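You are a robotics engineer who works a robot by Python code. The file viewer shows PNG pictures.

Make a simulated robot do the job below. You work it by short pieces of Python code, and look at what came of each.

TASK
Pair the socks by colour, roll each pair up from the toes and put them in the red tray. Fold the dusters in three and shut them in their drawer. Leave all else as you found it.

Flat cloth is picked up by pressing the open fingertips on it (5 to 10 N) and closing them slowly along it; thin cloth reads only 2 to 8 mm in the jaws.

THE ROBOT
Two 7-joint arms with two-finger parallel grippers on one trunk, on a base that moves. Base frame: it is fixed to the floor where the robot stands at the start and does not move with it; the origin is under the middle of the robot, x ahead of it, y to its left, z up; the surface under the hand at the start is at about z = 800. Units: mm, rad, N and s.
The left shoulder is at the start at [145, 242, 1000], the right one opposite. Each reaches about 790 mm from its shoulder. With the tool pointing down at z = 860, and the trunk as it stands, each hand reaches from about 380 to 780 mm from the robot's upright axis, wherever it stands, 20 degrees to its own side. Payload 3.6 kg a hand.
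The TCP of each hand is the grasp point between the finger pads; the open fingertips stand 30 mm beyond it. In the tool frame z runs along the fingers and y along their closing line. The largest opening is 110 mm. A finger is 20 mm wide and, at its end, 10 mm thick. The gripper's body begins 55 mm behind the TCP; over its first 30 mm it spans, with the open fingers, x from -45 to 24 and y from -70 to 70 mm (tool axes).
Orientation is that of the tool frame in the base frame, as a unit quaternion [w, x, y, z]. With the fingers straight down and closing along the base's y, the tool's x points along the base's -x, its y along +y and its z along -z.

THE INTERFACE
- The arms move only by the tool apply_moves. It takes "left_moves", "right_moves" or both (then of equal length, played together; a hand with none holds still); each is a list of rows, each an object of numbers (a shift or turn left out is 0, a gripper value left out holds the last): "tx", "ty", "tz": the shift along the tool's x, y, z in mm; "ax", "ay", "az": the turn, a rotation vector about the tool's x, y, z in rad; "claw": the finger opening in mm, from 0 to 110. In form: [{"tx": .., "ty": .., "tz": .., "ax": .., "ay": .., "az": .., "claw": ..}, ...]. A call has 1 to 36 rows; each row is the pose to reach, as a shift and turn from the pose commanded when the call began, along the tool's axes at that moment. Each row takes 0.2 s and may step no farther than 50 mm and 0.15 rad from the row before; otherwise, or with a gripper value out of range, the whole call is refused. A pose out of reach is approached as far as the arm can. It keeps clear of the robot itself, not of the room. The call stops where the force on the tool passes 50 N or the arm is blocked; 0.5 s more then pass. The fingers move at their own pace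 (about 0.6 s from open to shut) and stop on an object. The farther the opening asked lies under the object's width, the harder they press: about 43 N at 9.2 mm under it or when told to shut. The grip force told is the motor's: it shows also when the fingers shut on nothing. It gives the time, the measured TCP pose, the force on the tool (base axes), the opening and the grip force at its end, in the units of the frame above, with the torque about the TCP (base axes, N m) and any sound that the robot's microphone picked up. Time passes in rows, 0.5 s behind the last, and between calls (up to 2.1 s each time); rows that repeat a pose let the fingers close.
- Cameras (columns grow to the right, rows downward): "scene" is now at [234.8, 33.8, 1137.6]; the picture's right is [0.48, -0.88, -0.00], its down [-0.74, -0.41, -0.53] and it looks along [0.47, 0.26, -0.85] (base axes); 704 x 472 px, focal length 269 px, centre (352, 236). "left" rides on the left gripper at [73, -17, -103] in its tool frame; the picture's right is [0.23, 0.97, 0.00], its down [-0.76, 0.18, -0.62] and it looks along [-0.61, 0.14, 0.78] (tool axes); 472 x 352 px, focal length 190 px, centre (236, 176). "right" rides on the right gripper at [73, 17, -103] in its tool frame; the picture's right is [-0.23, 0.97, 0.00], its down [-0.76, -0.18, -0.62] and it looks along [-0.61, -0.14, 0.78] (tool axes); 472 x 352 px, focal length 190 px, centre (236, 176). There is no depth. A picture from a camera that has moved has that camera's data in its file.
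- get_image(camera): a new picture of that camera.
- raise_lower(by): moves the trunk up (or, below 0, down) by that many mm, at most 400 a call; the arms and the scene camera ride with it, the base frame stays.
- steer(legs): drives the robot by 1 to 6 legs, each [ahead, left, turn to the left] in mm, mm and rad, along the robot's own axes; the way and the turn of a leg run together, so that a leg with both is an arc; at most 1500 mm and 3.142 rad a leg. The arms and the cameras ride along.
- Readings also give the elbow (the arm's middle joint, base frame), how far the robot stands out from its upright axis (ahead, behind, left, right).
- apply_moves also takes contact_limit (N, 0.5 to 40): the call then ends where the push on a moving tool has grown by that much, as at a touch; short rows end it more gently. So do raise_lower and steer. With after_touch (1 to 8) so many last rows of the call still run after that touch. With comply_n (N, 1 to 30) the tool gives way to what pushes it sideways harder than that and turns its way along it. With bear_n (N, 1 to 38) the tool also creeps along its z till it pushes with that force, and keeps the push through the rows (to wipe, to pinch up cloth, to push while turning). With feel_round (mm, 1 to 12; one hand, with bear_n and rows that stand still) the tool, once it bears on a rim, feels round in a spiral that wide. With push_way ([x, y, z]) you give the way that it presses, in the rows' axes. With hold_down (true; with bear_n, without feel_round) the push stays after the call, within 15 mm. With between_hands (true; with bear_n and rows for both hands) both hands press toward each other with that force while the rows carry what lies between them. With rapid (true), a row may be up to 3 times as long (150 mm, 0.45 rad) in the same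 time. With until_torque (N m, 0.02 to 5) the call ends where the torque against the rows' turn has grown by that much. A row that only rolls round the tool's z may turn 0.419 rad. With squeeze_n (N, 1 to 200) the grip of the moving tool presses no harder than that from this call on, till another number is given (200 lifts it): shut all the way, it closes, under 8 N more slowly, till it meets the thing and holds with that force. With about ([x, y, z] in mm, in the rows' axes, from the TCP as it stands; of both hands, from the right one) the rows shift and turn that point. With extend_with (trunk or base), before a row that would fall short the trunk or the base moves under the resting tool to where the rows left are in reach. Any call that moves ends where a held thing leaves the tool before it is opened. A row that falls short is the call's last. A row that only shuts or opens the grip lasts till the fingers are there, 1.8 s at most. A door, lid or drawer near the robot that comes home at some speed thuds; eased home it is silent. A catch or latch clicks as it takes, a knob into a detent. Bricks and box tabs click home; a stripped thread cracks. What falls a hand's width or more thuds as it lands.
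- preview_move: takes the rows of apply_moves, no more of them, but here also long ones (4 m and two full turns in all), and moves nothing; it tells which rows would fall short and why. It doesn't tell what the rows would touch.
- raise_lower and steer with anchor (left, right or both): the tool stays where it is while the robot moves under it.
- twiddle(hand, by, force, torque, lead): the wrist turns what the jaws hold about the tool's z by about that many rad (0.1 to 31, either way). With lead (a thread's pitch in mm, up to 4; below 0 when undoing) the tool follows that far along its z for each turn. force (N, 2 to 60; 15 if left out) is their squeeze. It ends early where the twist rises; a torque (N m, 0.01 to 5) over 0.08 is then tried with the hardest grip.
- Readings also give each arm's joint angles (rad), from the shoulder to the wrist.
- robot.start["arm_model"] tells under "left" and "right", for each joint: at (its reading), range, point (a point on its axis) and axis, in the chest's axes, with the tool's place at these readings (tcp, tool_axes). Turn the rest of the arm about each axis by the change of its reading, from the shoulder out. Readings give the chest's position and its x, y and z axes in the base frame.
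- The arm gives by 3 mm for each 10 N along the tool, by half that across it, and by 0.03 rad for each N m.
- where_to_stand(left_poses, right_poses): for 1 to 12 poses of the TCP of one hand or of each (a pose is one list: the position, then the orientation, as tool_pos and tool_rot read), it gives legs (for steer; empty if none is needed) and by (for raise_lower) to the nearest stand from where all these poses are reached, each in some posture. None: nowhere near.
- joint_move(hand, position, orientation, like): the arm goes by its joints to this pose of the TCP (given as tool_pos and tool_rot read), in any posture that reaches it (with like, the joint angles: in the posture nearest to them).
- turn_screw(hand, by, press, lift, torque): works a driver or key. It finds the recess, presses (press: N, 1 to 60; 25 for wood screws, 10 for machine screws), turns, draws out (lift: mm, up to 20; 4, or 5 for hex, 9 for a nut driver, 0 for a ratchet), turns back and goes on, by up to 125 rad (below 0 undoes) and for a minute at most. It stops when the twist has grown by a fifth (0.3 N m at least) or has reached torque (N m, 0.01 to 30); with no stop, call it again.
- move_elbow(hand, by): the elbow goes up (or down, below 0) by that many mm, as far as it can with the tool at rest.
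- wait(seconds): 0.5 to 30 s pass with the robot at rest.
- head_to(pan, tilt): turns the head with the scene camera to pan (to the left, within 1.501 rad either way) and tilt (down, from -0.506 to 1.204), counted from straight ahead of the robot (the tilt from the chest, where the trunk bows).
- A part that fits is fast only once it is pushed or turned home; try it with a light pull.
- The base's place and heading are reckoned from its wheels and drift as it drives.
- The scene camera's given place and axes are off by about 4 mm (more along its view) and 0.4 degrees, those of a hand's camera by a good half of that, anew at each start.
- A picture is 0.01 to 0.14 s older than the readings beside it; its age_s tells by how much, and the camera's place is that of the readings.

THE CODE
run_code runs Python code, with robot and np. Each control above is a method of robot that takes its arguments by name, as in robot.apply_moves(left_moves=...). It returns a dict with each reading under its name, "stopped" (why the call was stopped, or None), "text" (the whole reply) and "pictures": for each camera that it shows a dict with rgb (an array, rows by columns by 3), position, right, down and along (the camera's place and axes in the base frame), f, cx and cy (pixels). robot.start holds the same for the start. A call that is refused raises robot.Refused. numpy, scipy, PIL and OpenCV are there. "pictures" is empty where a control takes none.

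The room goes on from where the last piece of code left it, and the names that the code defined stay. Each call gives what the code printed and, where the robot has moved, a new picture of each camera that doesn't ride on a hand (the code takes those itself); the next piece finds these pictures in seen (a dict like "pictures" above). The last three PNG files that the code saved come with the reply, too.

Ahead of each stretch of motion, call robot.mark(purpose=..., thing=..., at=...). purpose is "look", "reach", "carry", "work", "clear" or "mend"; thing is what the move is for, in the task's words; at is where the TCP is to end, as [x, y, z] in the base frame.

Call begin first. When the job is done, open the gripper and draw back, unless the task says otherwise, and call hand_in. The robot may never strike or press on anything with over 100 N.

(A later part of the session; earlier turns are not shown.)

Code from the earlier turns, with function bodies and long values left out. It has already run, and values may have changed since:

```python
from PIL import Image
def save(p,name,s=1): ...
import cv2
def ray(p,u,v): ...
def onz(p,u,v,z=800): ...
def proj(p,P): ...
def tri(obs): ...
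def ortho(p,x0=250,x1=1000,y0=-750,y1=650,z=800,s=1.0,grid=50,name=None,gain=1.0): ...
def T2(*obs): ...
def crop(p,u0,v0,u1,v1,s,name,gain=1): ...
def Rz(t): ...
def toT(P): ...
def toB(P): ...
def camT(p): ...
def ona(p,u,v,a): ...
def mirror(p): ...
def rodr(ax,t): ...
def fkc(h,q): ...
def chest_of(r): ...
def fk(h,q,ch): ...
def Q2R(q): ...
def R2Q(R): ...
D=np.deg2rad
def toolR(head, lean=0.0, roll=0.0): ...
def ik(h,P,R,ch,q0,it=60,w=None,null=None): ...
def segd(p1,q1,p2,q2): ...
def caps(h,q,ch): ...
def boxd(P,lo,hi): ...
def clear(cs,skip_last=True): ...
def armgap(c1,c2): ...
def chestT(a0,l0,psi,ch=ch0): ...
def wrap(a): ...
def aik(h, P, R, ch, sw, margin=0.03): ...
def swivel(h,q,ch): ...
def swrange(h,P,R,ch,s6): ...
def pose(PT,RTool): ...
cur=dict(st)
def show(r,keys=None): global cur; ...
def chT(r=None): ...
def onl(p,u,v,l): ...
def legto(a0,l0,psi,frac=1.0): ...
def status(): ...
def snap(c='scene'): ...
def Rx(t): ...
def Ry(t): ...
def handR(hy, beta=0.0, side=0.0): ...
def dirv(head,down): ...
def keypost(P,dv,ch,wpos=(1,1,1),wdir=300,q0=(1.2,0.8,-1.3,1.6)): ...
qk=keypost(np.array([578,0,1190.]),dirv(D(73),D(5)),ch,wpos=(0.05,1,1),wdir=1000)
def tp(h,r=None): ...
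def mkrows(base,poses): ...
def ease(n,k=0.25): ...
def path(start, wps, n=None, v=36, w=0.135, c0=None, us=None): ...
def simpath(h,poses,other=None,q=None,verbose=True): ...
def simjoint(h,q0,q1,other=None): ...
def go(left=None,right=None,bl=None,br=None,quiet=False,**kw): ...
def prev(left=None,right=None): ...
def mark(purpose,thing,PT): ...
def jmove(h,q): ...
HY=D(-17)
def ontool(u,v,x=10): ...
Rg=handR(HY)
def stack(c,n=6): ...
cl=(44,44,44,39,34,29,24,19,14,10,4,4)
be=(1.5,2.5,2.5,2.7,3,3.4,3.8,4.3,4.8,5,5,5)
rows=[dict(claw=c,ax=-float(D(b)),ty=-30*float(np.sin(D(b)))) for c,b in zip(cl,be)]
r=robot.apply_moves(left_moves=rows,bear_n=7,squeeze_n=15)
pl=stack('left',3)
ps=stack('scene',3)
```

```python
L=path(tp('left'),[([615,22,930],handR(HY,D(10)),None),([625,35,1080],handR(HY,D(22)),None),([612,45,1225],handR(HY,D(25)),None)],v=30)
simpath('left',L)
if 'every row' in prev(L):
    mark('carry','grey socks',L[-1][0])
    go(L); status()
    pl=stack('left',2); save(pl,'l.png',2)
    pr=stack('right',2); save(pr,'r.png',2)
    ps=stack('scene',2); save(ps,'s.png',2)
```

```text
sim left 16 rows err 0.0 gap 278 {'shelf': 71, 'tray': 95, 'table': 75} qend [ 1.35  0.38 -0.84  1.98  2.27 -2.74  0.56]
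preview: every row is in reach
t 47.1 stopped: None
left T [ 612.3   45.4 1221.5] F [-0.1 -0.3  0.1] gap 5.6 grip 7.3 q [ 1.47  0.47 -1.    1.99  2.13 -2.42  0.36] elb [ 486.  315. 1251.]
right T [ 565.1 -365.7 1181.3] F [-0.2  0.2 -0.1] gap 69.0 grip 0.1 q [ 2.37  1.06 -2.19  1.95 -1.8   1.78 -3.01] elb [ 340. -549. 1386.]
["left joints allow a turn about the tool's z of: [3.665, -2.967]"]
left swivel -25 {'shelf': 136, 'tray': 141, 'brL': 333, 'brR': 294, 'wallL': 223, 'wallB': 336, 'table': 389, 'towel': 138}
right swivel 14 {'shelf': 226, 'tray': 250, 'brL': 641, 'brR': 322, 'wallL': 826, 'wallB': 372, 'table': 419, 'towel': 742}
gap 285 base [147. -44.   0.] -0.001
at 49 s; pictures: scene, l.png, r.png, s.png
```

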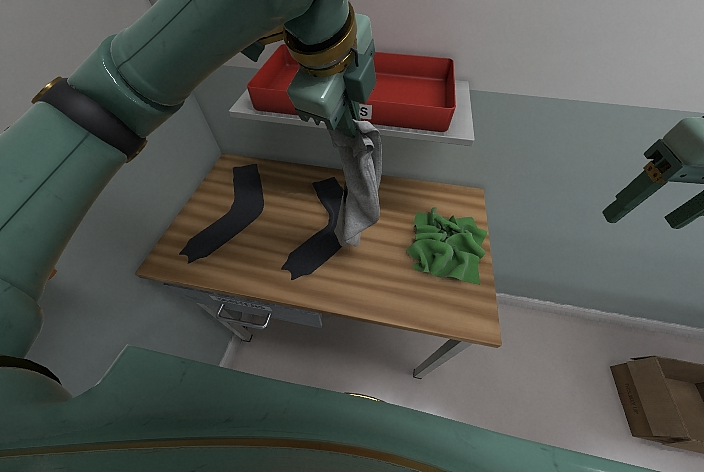

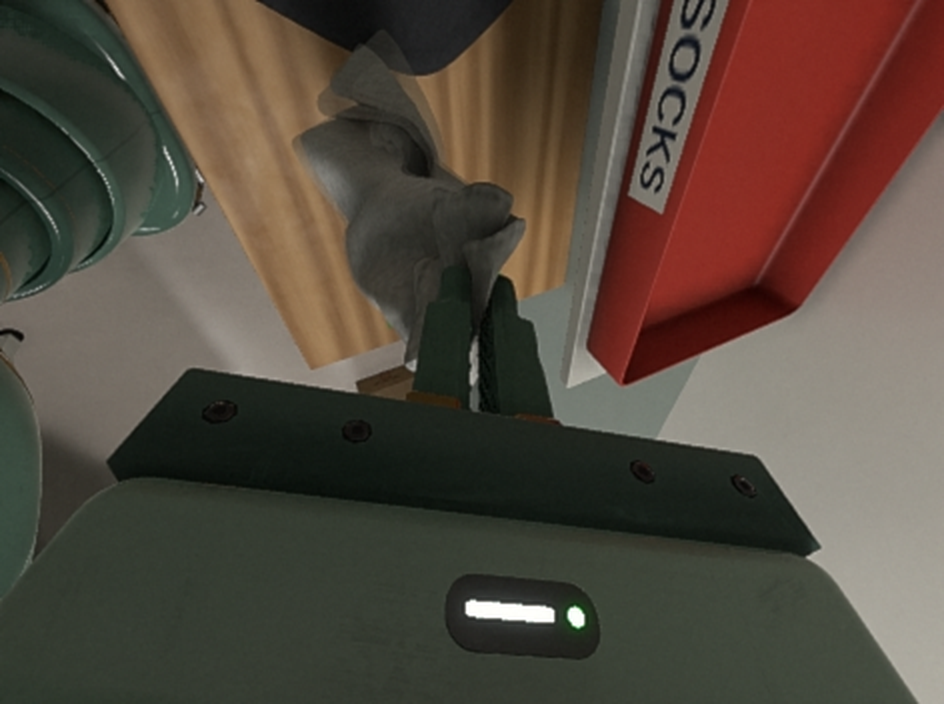

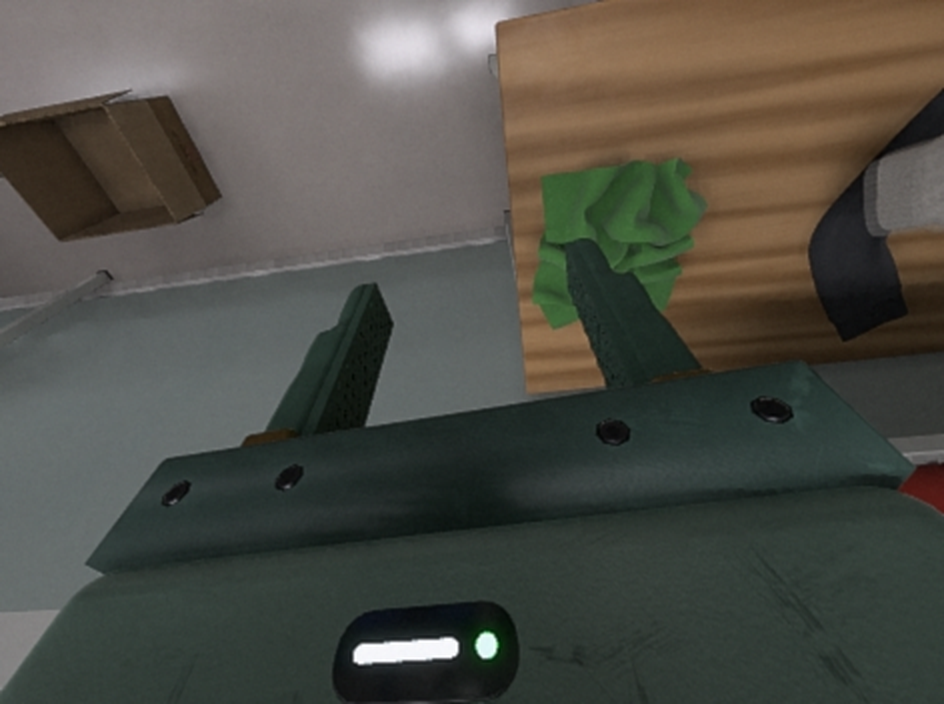

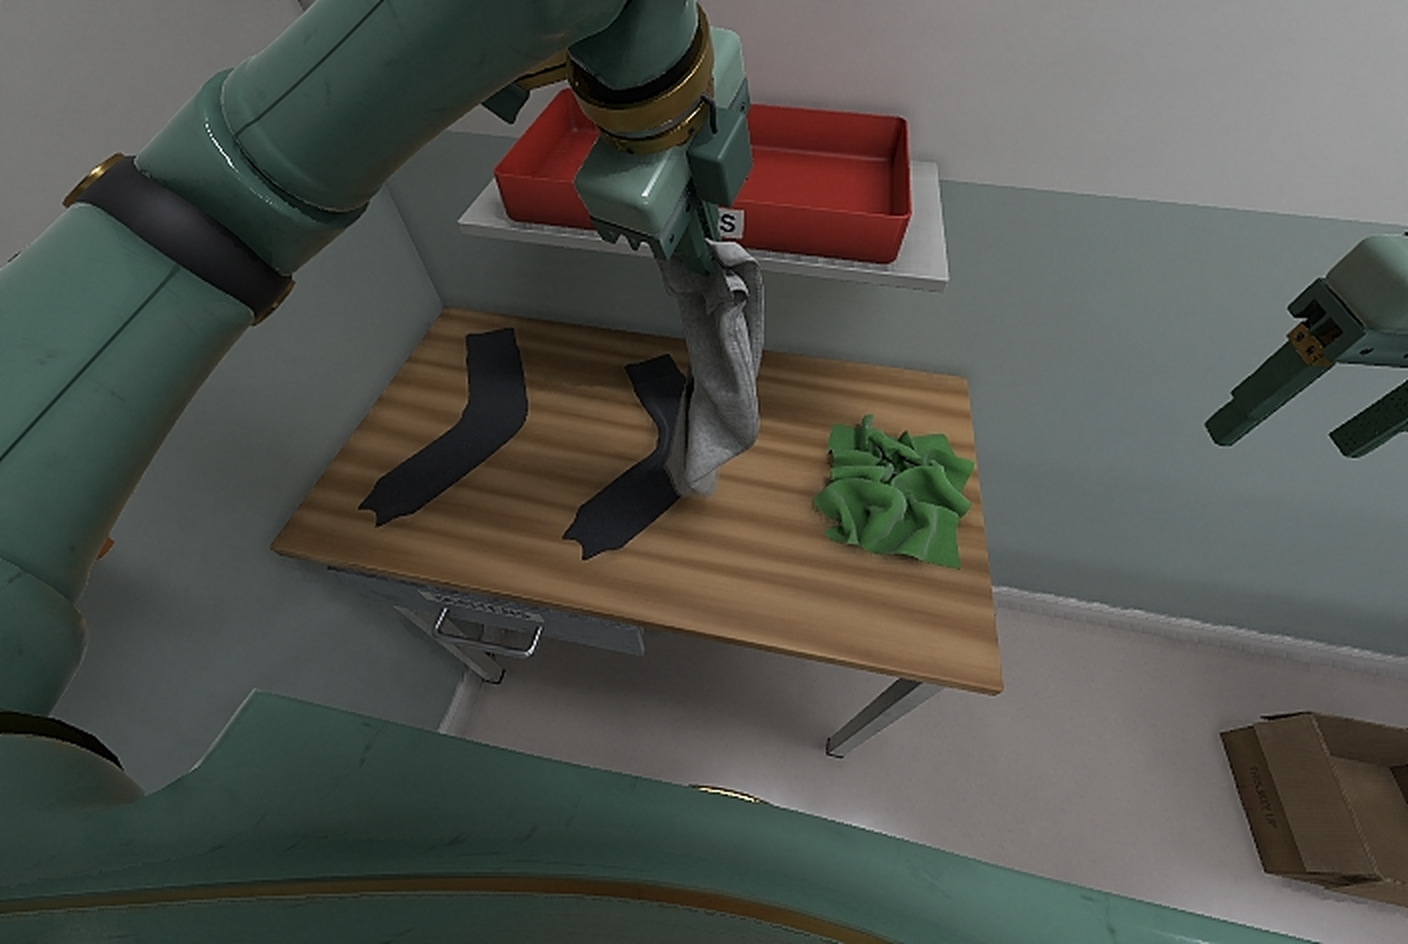

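```python
ps=snap('scene'); crop(ps,300,90,420,270,6,'s.png',1.6)
pl=snap('left'); crop(pl,110,0,330,220,5,'l.png',2.0)
pr=snap('right'); crop(pr,372,30,472,180,6,'r.png',1.5)
```

```text
at 49 s; pictures: s.png, l.png, r.png
```

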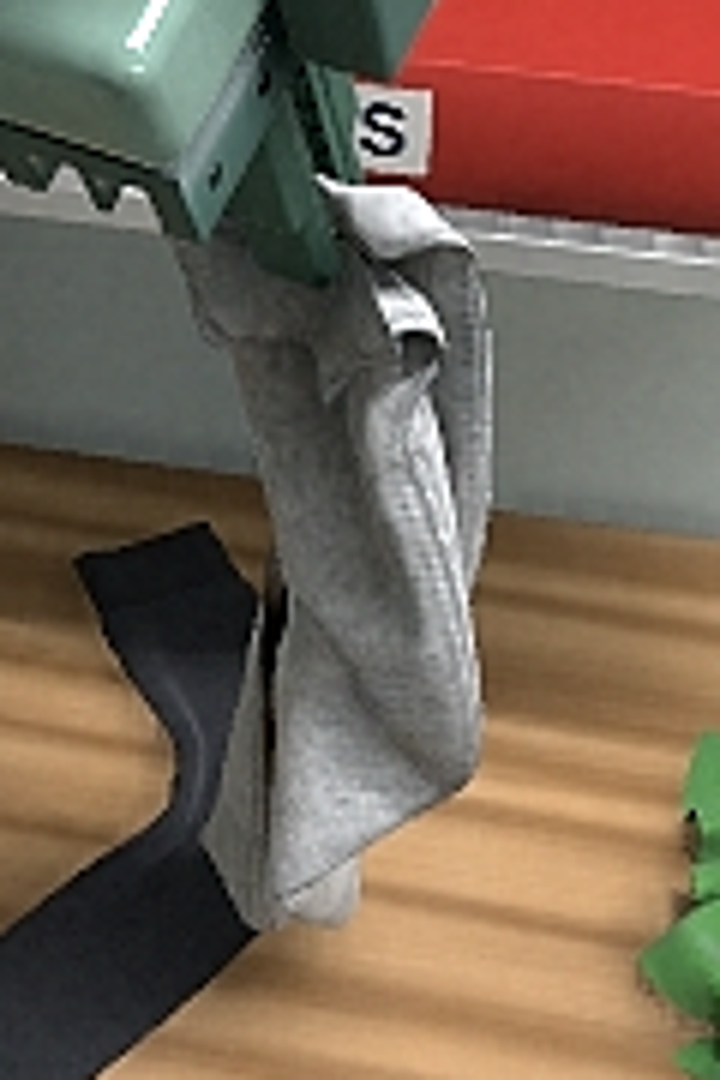

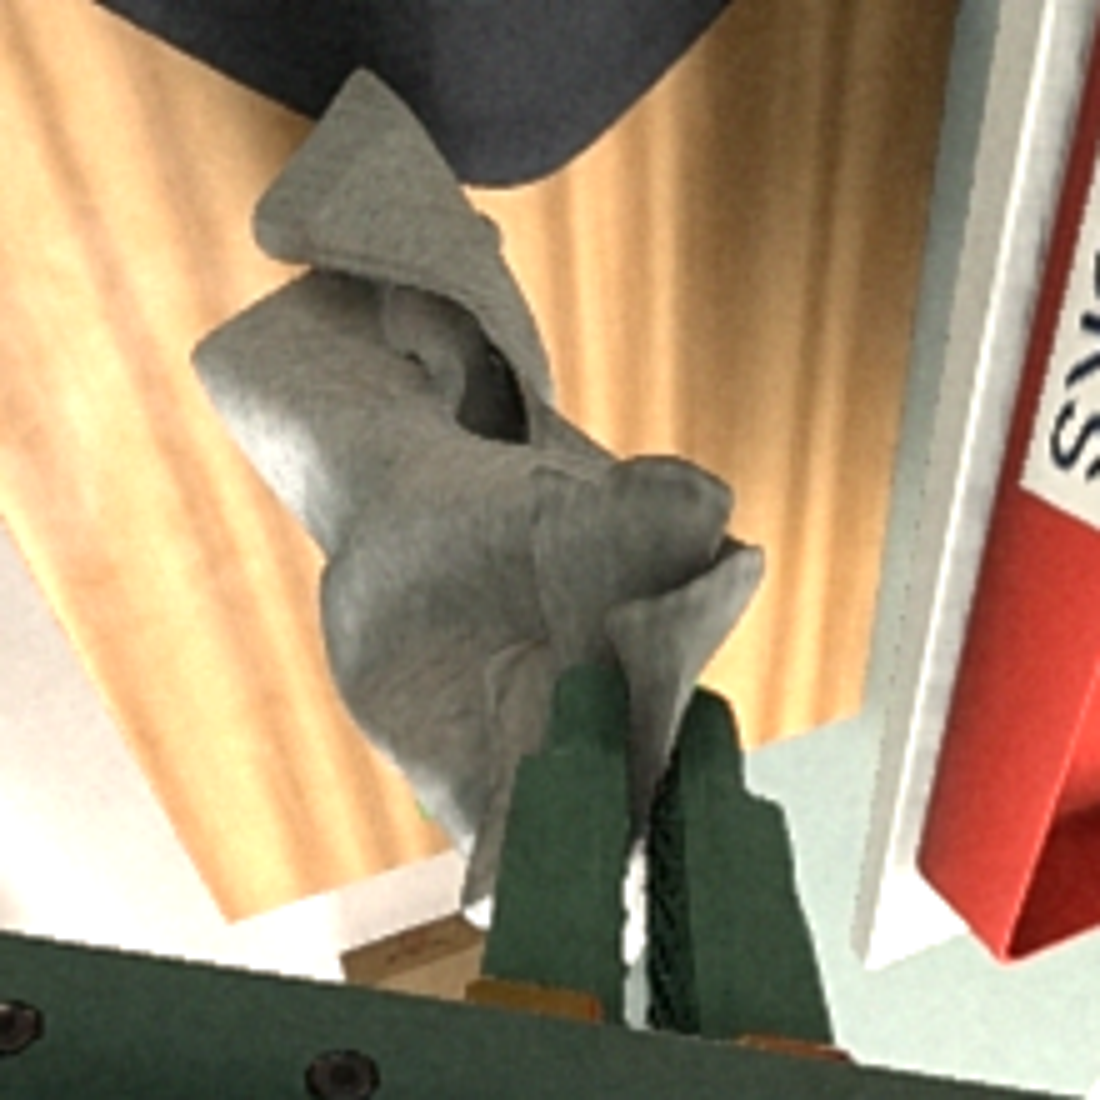

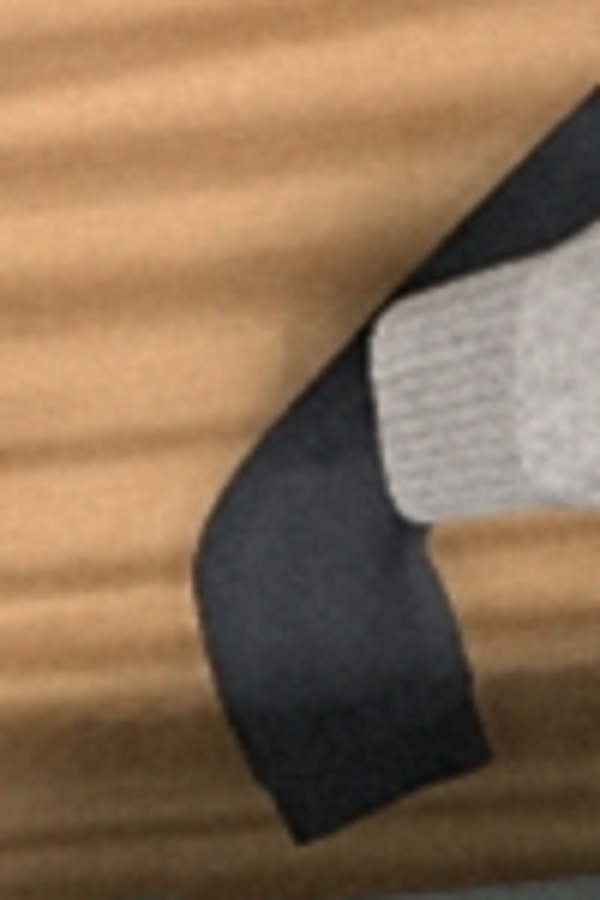

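```python
def camTool(p,P,R):
    q=camT(p); o=dict(q); o['position']=R.T@(q['position']-P)
    for k in ('right','down','along'): o[k]=R.T@q[k]
    return o
c1=camTool(ps,np.array([602,22.1,834.4]),handR(HY,D(5))); c2=camTool(ps,*tp('left'))
print('box low outer near',tri([(c1,370.5,264.5),(c2,364,104)]))
print('box top outer near',tri([(c1,371.1,258.6),(c2,361,85)]))
print('box top outer far',tri([(c1,376.8,246.8),(c2,374,59)]))
def caps(h,q,ch):
    p,R,pts,axs=fk(h,q,ch); s=-1 if h=='left' else 1
    return [(pts[1],pts[3],62),(pts[3],pts[5],55),(pts[5],p-R[:,2]*125,48),(p+R@[0,50,-85.],p+R@[0,-50,-85.],32),(p+R@[78,17*s,-113.],p+R@[45,10*s,-150.],24),(p-R[:,2]*55,p+R[:,2]*20,14),(p+R@[-38,15,-85.],p+R@[-38,-15,-85.],22)]
ch=chT()
KH=D(70)
qk=keypost(np.array([590,-52,1178.]),dirv(KH,D(13)),ch,wpos=(0.02,1,1),wdir=2000,q0=qk)
def keyroll(q4,ssum):
    p,R,_,_=fk('right',np.r_[q4,ssum/2,0,ssum/2],chT()); f=np.cross(R[:,2],[0,0,1.]); f/=np.linalg.norm(f); u=np.cross(f,R[:,2])
    return np.arctan2(R[:,1]@u,R[:,1]@f)
s0_=4.5+keyroll(qk,4.5); print(qk.round(3),'sum',s0_,keyroll(qk,s0_))
qkey=np.r_[qk,s0_/2-0.2,0,s0_/2+0.2]
print(fk('right',qkey,ch)[0].round(),fk('right',qkey,ch)[1].round(2))
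simjoint('right',np.array(cur['right_joint angles']),qkey)
```

```text
box low outer near (array([-37.25078595,  -4.94815701, -48.15053308]), [0.35415549971158894, 0.35415549971161314])
box top outer near (array([-37.24231093,  -2.76782256, -75.15063195]), [0.27087493644340477, 0.27087493644337496])
box top outer far (array([-36.1233886 ,  30.91530725, -75.39653234]), [0.624176243468058, 0.6241762434680603])
[ 1.684  0.75  -1.832  1.967] sum 4.648786856820703 -2.1300256960974259e-07
[ 633.  -52. 1178.] [[ 0.08  0.94  0.33]
 [ 0.21 -0.34  0.92]
 [ 0.97  0.   -0.23]]
0.0 [ 565. -366. 1182.] [-0.    0.01 -1.  ] gap 281 {}
0.12 [ 534. -278. 1183.] [-0.2   0.39 -0.9 ] gap 233 {}
0.25 [ 515. -200. 1215.] [-0.32  0.7  -0.64] gap 197 {}
0.38 [ 520. -144. 1261.] [-0.31  0.9  -0.3 ] gap 123 {}
0.5 [ 552. -109. 1299.] [-0.15  0.99  0.01] gap 73 {}
0.62 [ 599.  -92. 1309.] [0.09 0.98 0.16] gap 55 {}
0.75 [ 640.  -83. 1283.] [0.32 0.94 0.13] gap 68 {'shelf': 118, 'tray': 113}
0.88 [ 654.  -71. 1232.] [ 0.42  0.91 -0.04] gap 80 {'shelf': 109, 'tray': 108}
1.0 [ 633.  -52. 1178.] [ 0.33  0.92 -0.23] gap 56 {'shelf': 88, 'tray': 91}
at 49 s; pictures: none, as the robot has not moved
```

```python
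qk=keypost(np.array([590,-70,1178.]),dirv(KH,D(13)),ch,wpos=(0.02,1,1),wdir=2000,q0=qk)
s0_=4.5+keyroll(qk,4.5); qkey=np.r_[qk,s0_/2-0.2,0,s0_/2+0.2]; print(qkey.round(3))
mark('reach','grey socks',fk('right',qkey,ch)[0])
r=jmove('right',qkey); status()
print(tp('right')[1].round(3))
pr=snap('right'); save(pr,'r.png',2)
ps=snap('scene'); crop(ps,280,40,560,280,4.5,'s.png',1.5)
```

```text
[ 1.69   0.825 -1.844  2.04   2.116  0.     2.516]
t 55.2 stopped: None
left T [ 611.9   45.7 1221.6] F [-0.  -0.2 -0.1] gap 5.6 grip 7.5 q [ 1.46  0.47 -1.    1.99  2.12 -2.42  0.36] elb [ 485.  316. 1251.]
right T [ 618.7  -70.5 1177.5] F [ 0.   0.6 -1. ] gap 69.0 grip 0.1 q [ 1.67  0.83 -1.82  2.04  2.17 -0.02  2.45] elb [ 430. -498. 1285.]
left swivel -25 {'shelf': 137, 'tray': 141, 'brL': 333, 'brR': 294, 'wallL': 222, 'wallB': 340, 'table': 389, 'towel': 138}
right swivel 9 {'shelf': 100, 'tray': 109, 'brL': 394, 'brR': 208, 'wallL': 638, 'wallB': 323, 'table': 338, 'towel': 573}
gap 72 base [147. -44.   0.] -0.001
[[ 0.075  0.941  0.33 ]
 [ 0.211 -0.339  0.917]
 [ 0.975  0.001 -0.224]]
at 55 s; pictures: scene, r.png, s.png
```

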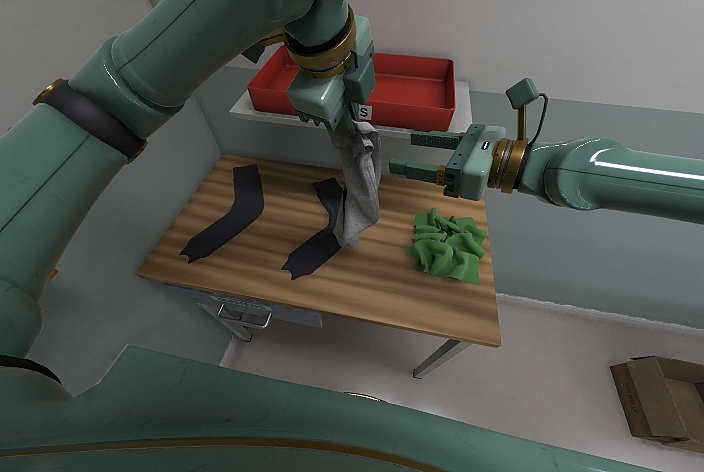

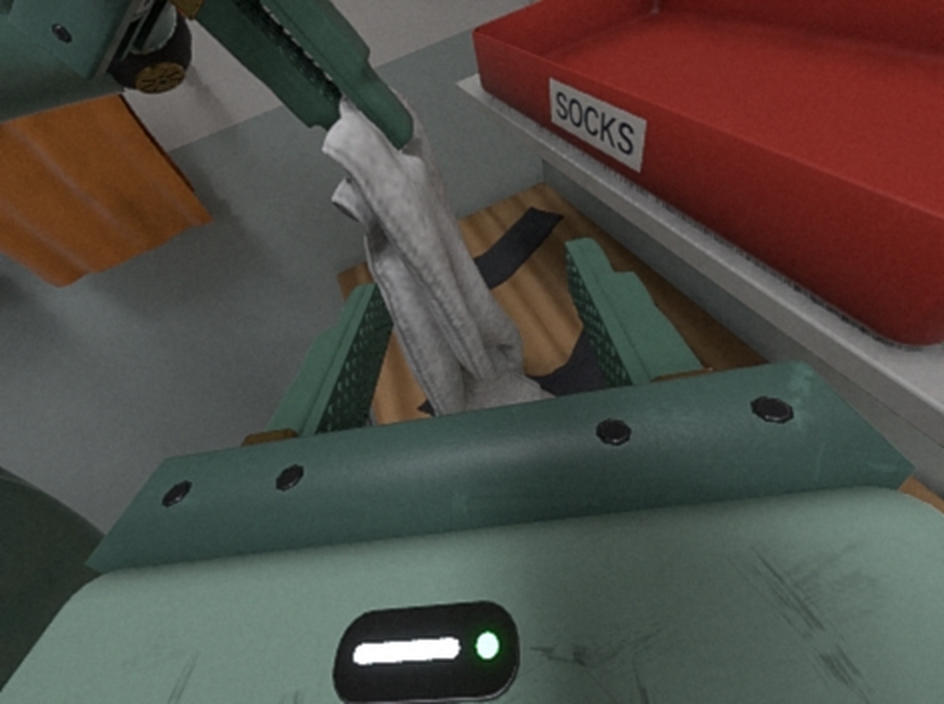

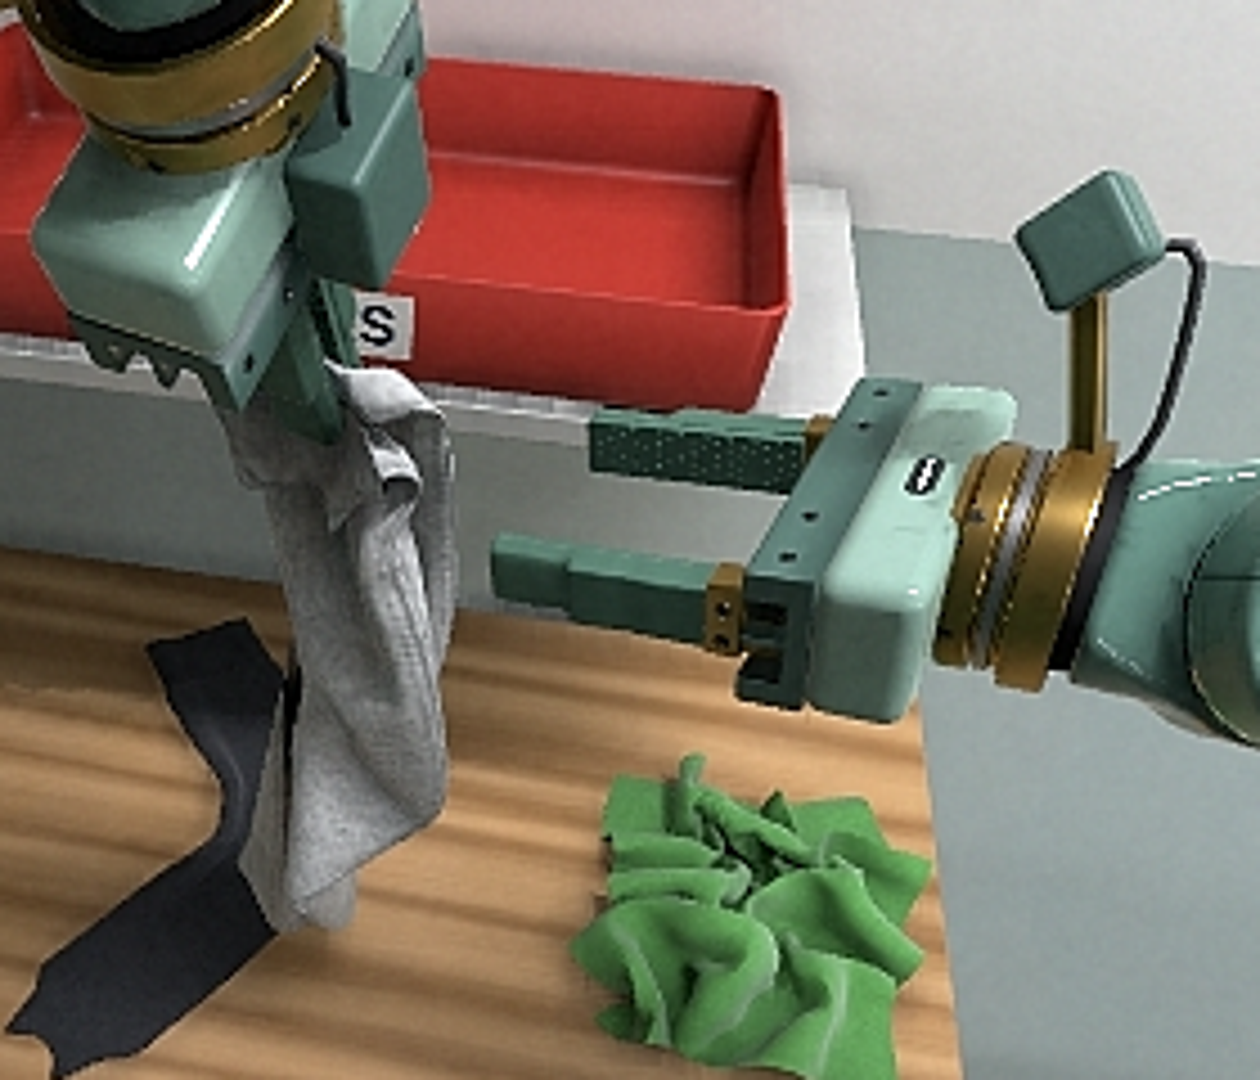

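```python
def overlay(p,pts,name,box=None,s=3,gain=1.3):
    im=np.clip(np.asarray(p['rgb']).astype(float)*gain,0,255).astype(np.uint8)
    u0,v0,u1,v1=box or (0,0,im.shape[1],im.shape[0])
    im=cv2.resize(im[v0:v1,u0:u1],None,fx=s,fy=s,interpolation=cv2.INTER_CUBIC)
    if len(pts):
        uv,w=proj(camT(p),np.array(pts))
        for (u,v) in uv: cv2.circle(im,(int((u-u0)*s),int((v-v0)*s)),3,(255,255,0),-1)
    Image.fromarray(im).save(name)
def tips(h):
    P,R=tp(h); g=cur[h+'_finger_gap']/2
    return [P+R@[x,y,30] for x in (-10,10) for y in (-g-10,-g,g,g+10)]
overlay(pr,tips('left')+tips('right'),'r.png',(100,0,340,200),5)
overlay(ps,tips('left')+tips('right'),'s.png',(320,90,450,200),8)
def helperAt(xk,yk,zk,beta):
    Pk,Rk=tp('right'); zk_=Rk[:,2]; f=np.cross(zk_,[0,0,1.]); f/=np.linalg.norm(f); u=np.cross(f,zk_)
    z=-u*np.cos(beta)+f*np.sin(beta); R=np.c_[zk_,np.cross(z,zk_),z]
    tip=Pk+u*xk+f*yk+zk_*zk
    return tip-30*z,R
Pa,Ra=helperAt(26,6,70,D(30)); Pb,Rb=helperAt(21,4,14,D(30))
print(Pa.round(),Pb.round(),Rb.round(2))
L=path(tp('left'),[(Pa,Ra,None),(Pb,Rb,None)],v=16)
simpath('left',L); prev(L)
```

```text
[ 637.    8. 1212.] [ 617.  -44. 1220.] [[ 0.33  0.85  0.4 ]
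 [ 0.92 -0.19 -0.35]
 [-0.22  0.49 -0.84]]
sim left 8 rows err 0.0 gap 2 {'shelf': 110, 'tray': 114} qend [ 1.3   0.23 -0.86  1.91  1.84 -2.29  0.29]
preview: every row is in reach
at 55 s; pictures: scene, r.png, s.png
```

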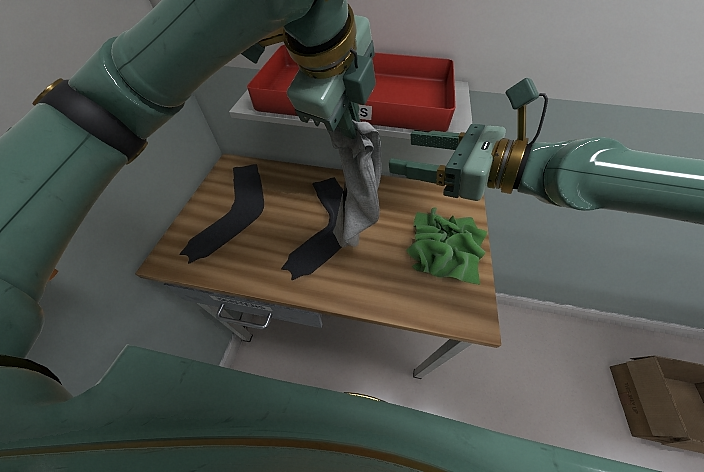

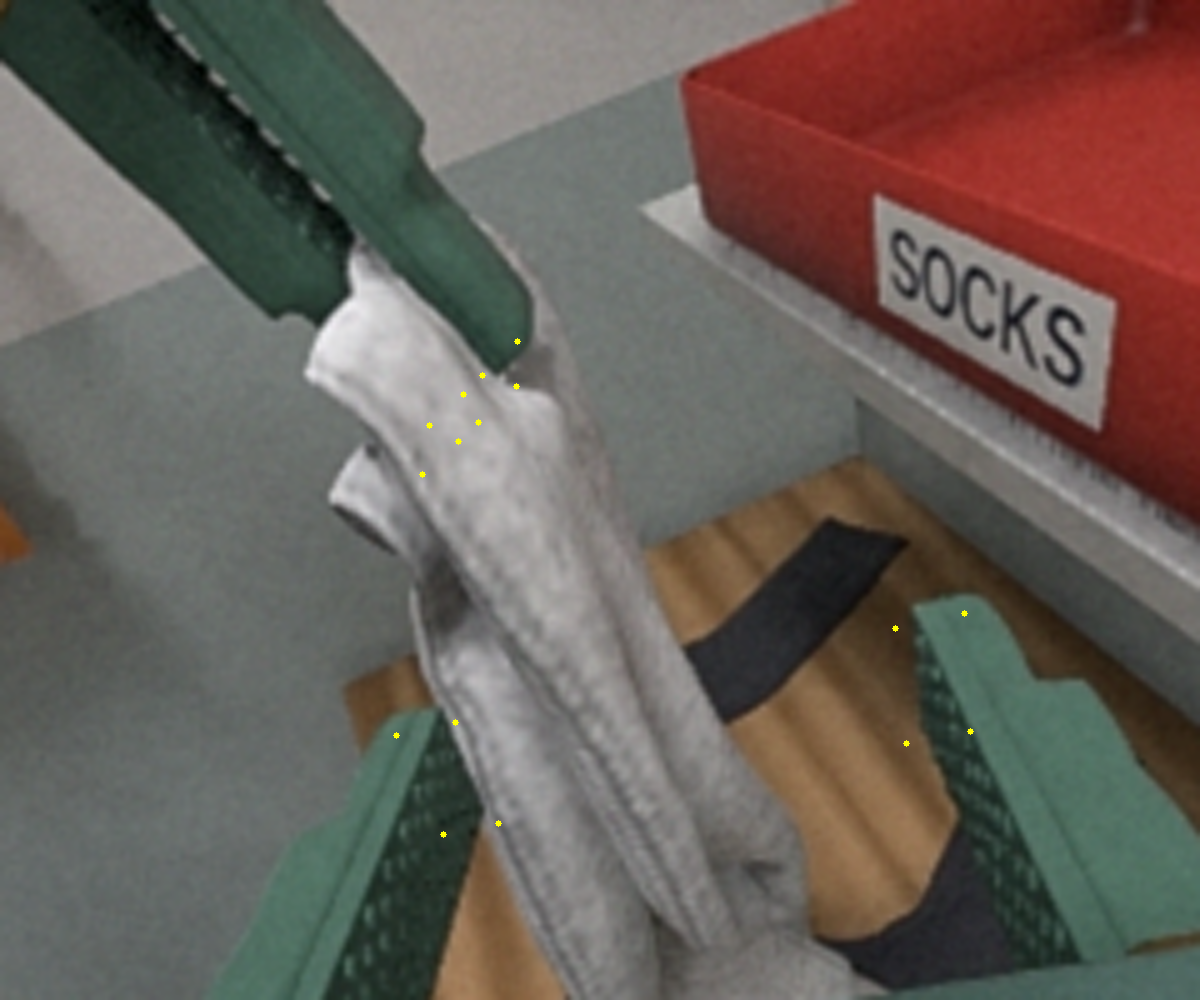

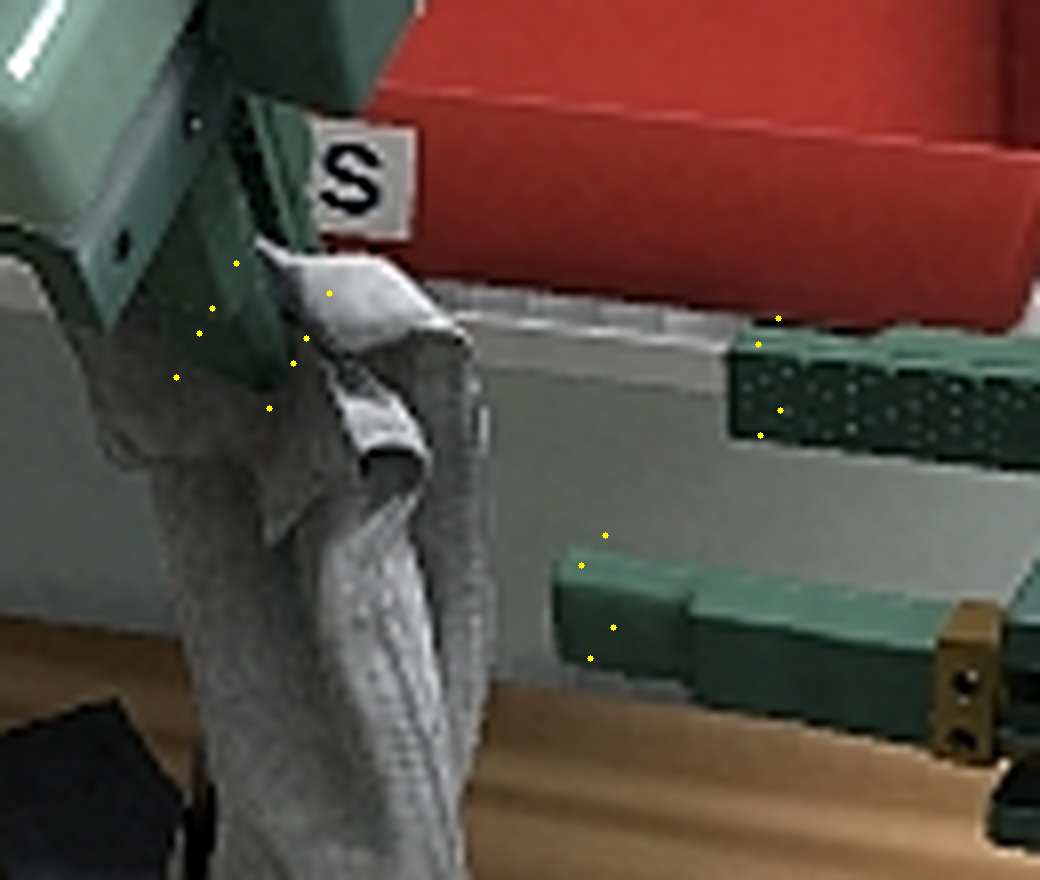

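```python
Pa,Ra=helperAt(26,8,70,D(30)); Pb,Rb=helperAt(20,4,17,D(30))
L=path(tp('left'),[(Pa,Ra,None),(Pb,Rb,None)],v=14)
mark('carry','grey socks',Pb)
go(L)
pr=snap('right'); overlay(pr,[],'r.png',(100,0,380,240),4)
ps=snap('scene'); overlay(ps,[],'s.png',(340,80,500,280),5,1.5)
pl=snap('left'); overlay(pl,[],'l.png',(100,0,380,240),4,1.6)
```

```text
t 57.6 stopped: None
left T [ 617.3  -41.6 1218.8] F [-0.3 -0.4  0. ] gap 5.4 grip 7.2 q [ 1.29  0.23 -0.85  1.92  1.84 -2.3   0.29] elb [ 494.  246. 1198.]
right T [ 618.4  -70.4 1177.8] F [ 0.   0.9 -1.1] gap 69.0 grip 0.1 q [ 1.67  0.83 -1.83  2.04  2.17 -0.01  2.46] elb [ 431. -498. 1286.]
["left joints allow a turn about the tool's z of: [3.491, -2.793]"]
at 59 s; pictures: scene, r.png, s.png, l.png
```

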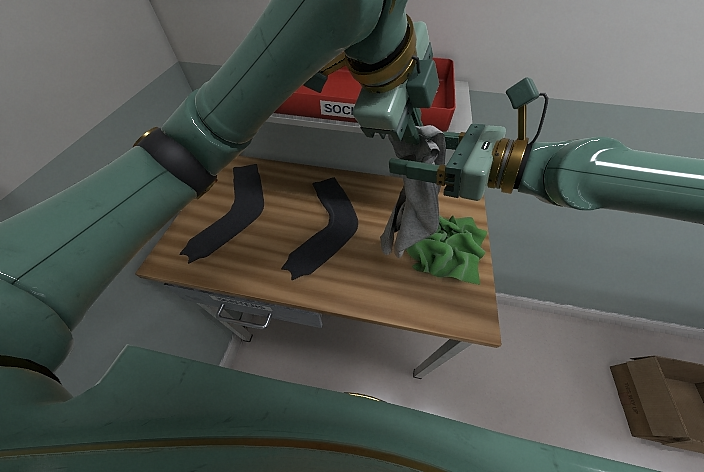

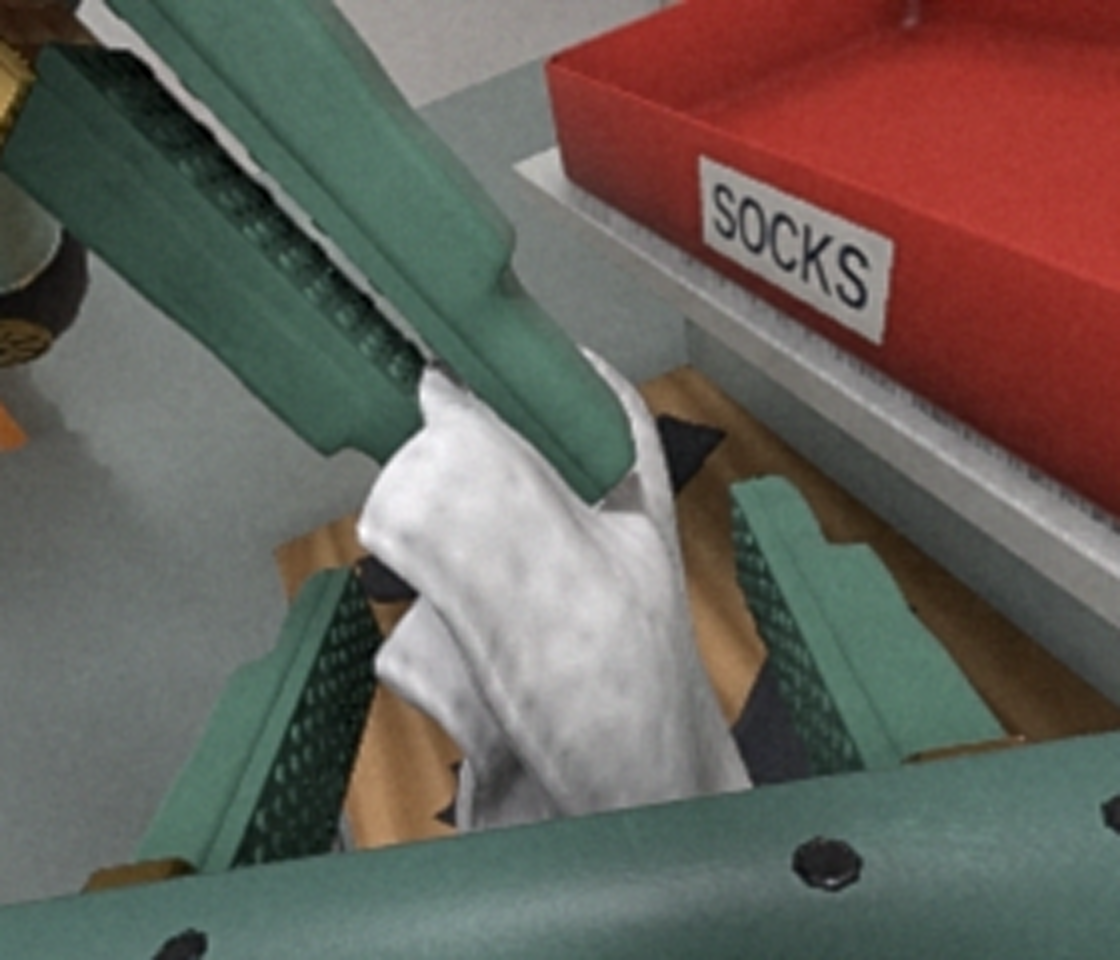

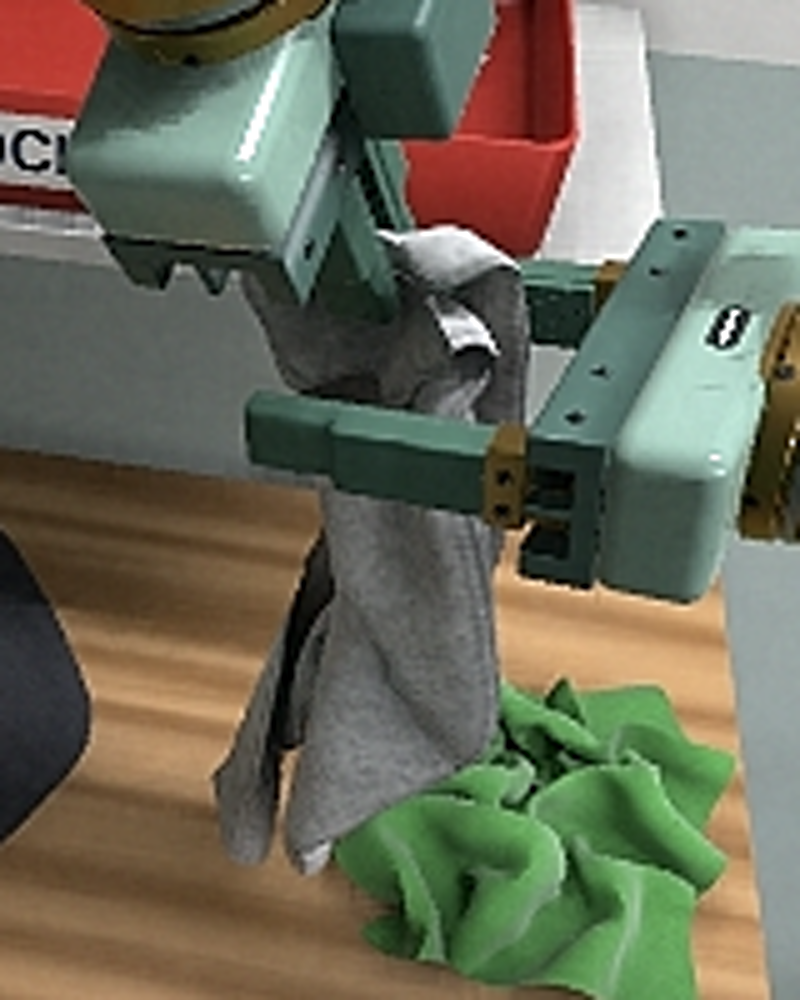

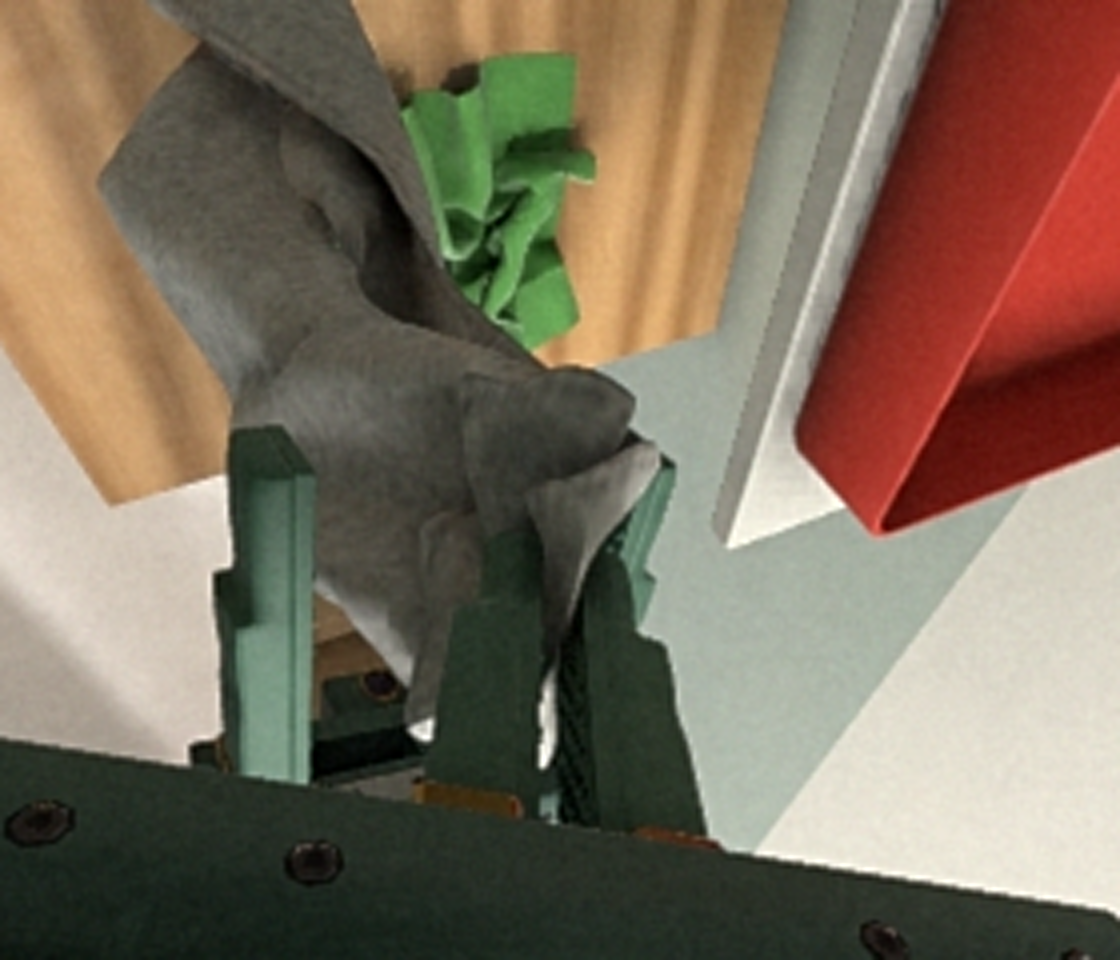

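```python
mark('work','grey socks',tp('right')[0])
r=robot.apply_moves(right_moves=[dict(claw=c) for c in (55,40,28,18,10,2,2)],squeeze_n=12); show(r)
pr=snap('right'); overlay(pr,[],'r.png',(100,0,380,240),4)
ps=snap('scene'); overlay(ps,[],'s.png',(340,80,500,280),5,1.5)
pl=snap('left'); overlay(pl,[],'l.png',(100,0,380,240),4,1.6)
```

```text
t 69.1 stopped: None
left T [ 616.7  -40.9 1219.2] F [-3.4  0.9  1.4] gap 5.8 grip 8.1 q [ 1.29  0.23 -0.85  1.92  1.85 -2.3   0.29] elb [ 494.  248. 1199.]
right T [ 619.2  -70.8 1177.5] F [ 3.3 -0.  -2.7] gap 7.8 grip 7.9 q [ 1.68  0.83 -1.84  2.04  2.17 -0.01  2.46] elb [ 431. -497. 1287.]
["right joints allow a turn about the tool's z of: [1.222, -6.283]"]
at 71 s; pictures: scene, r.png, s.png, l.png
```

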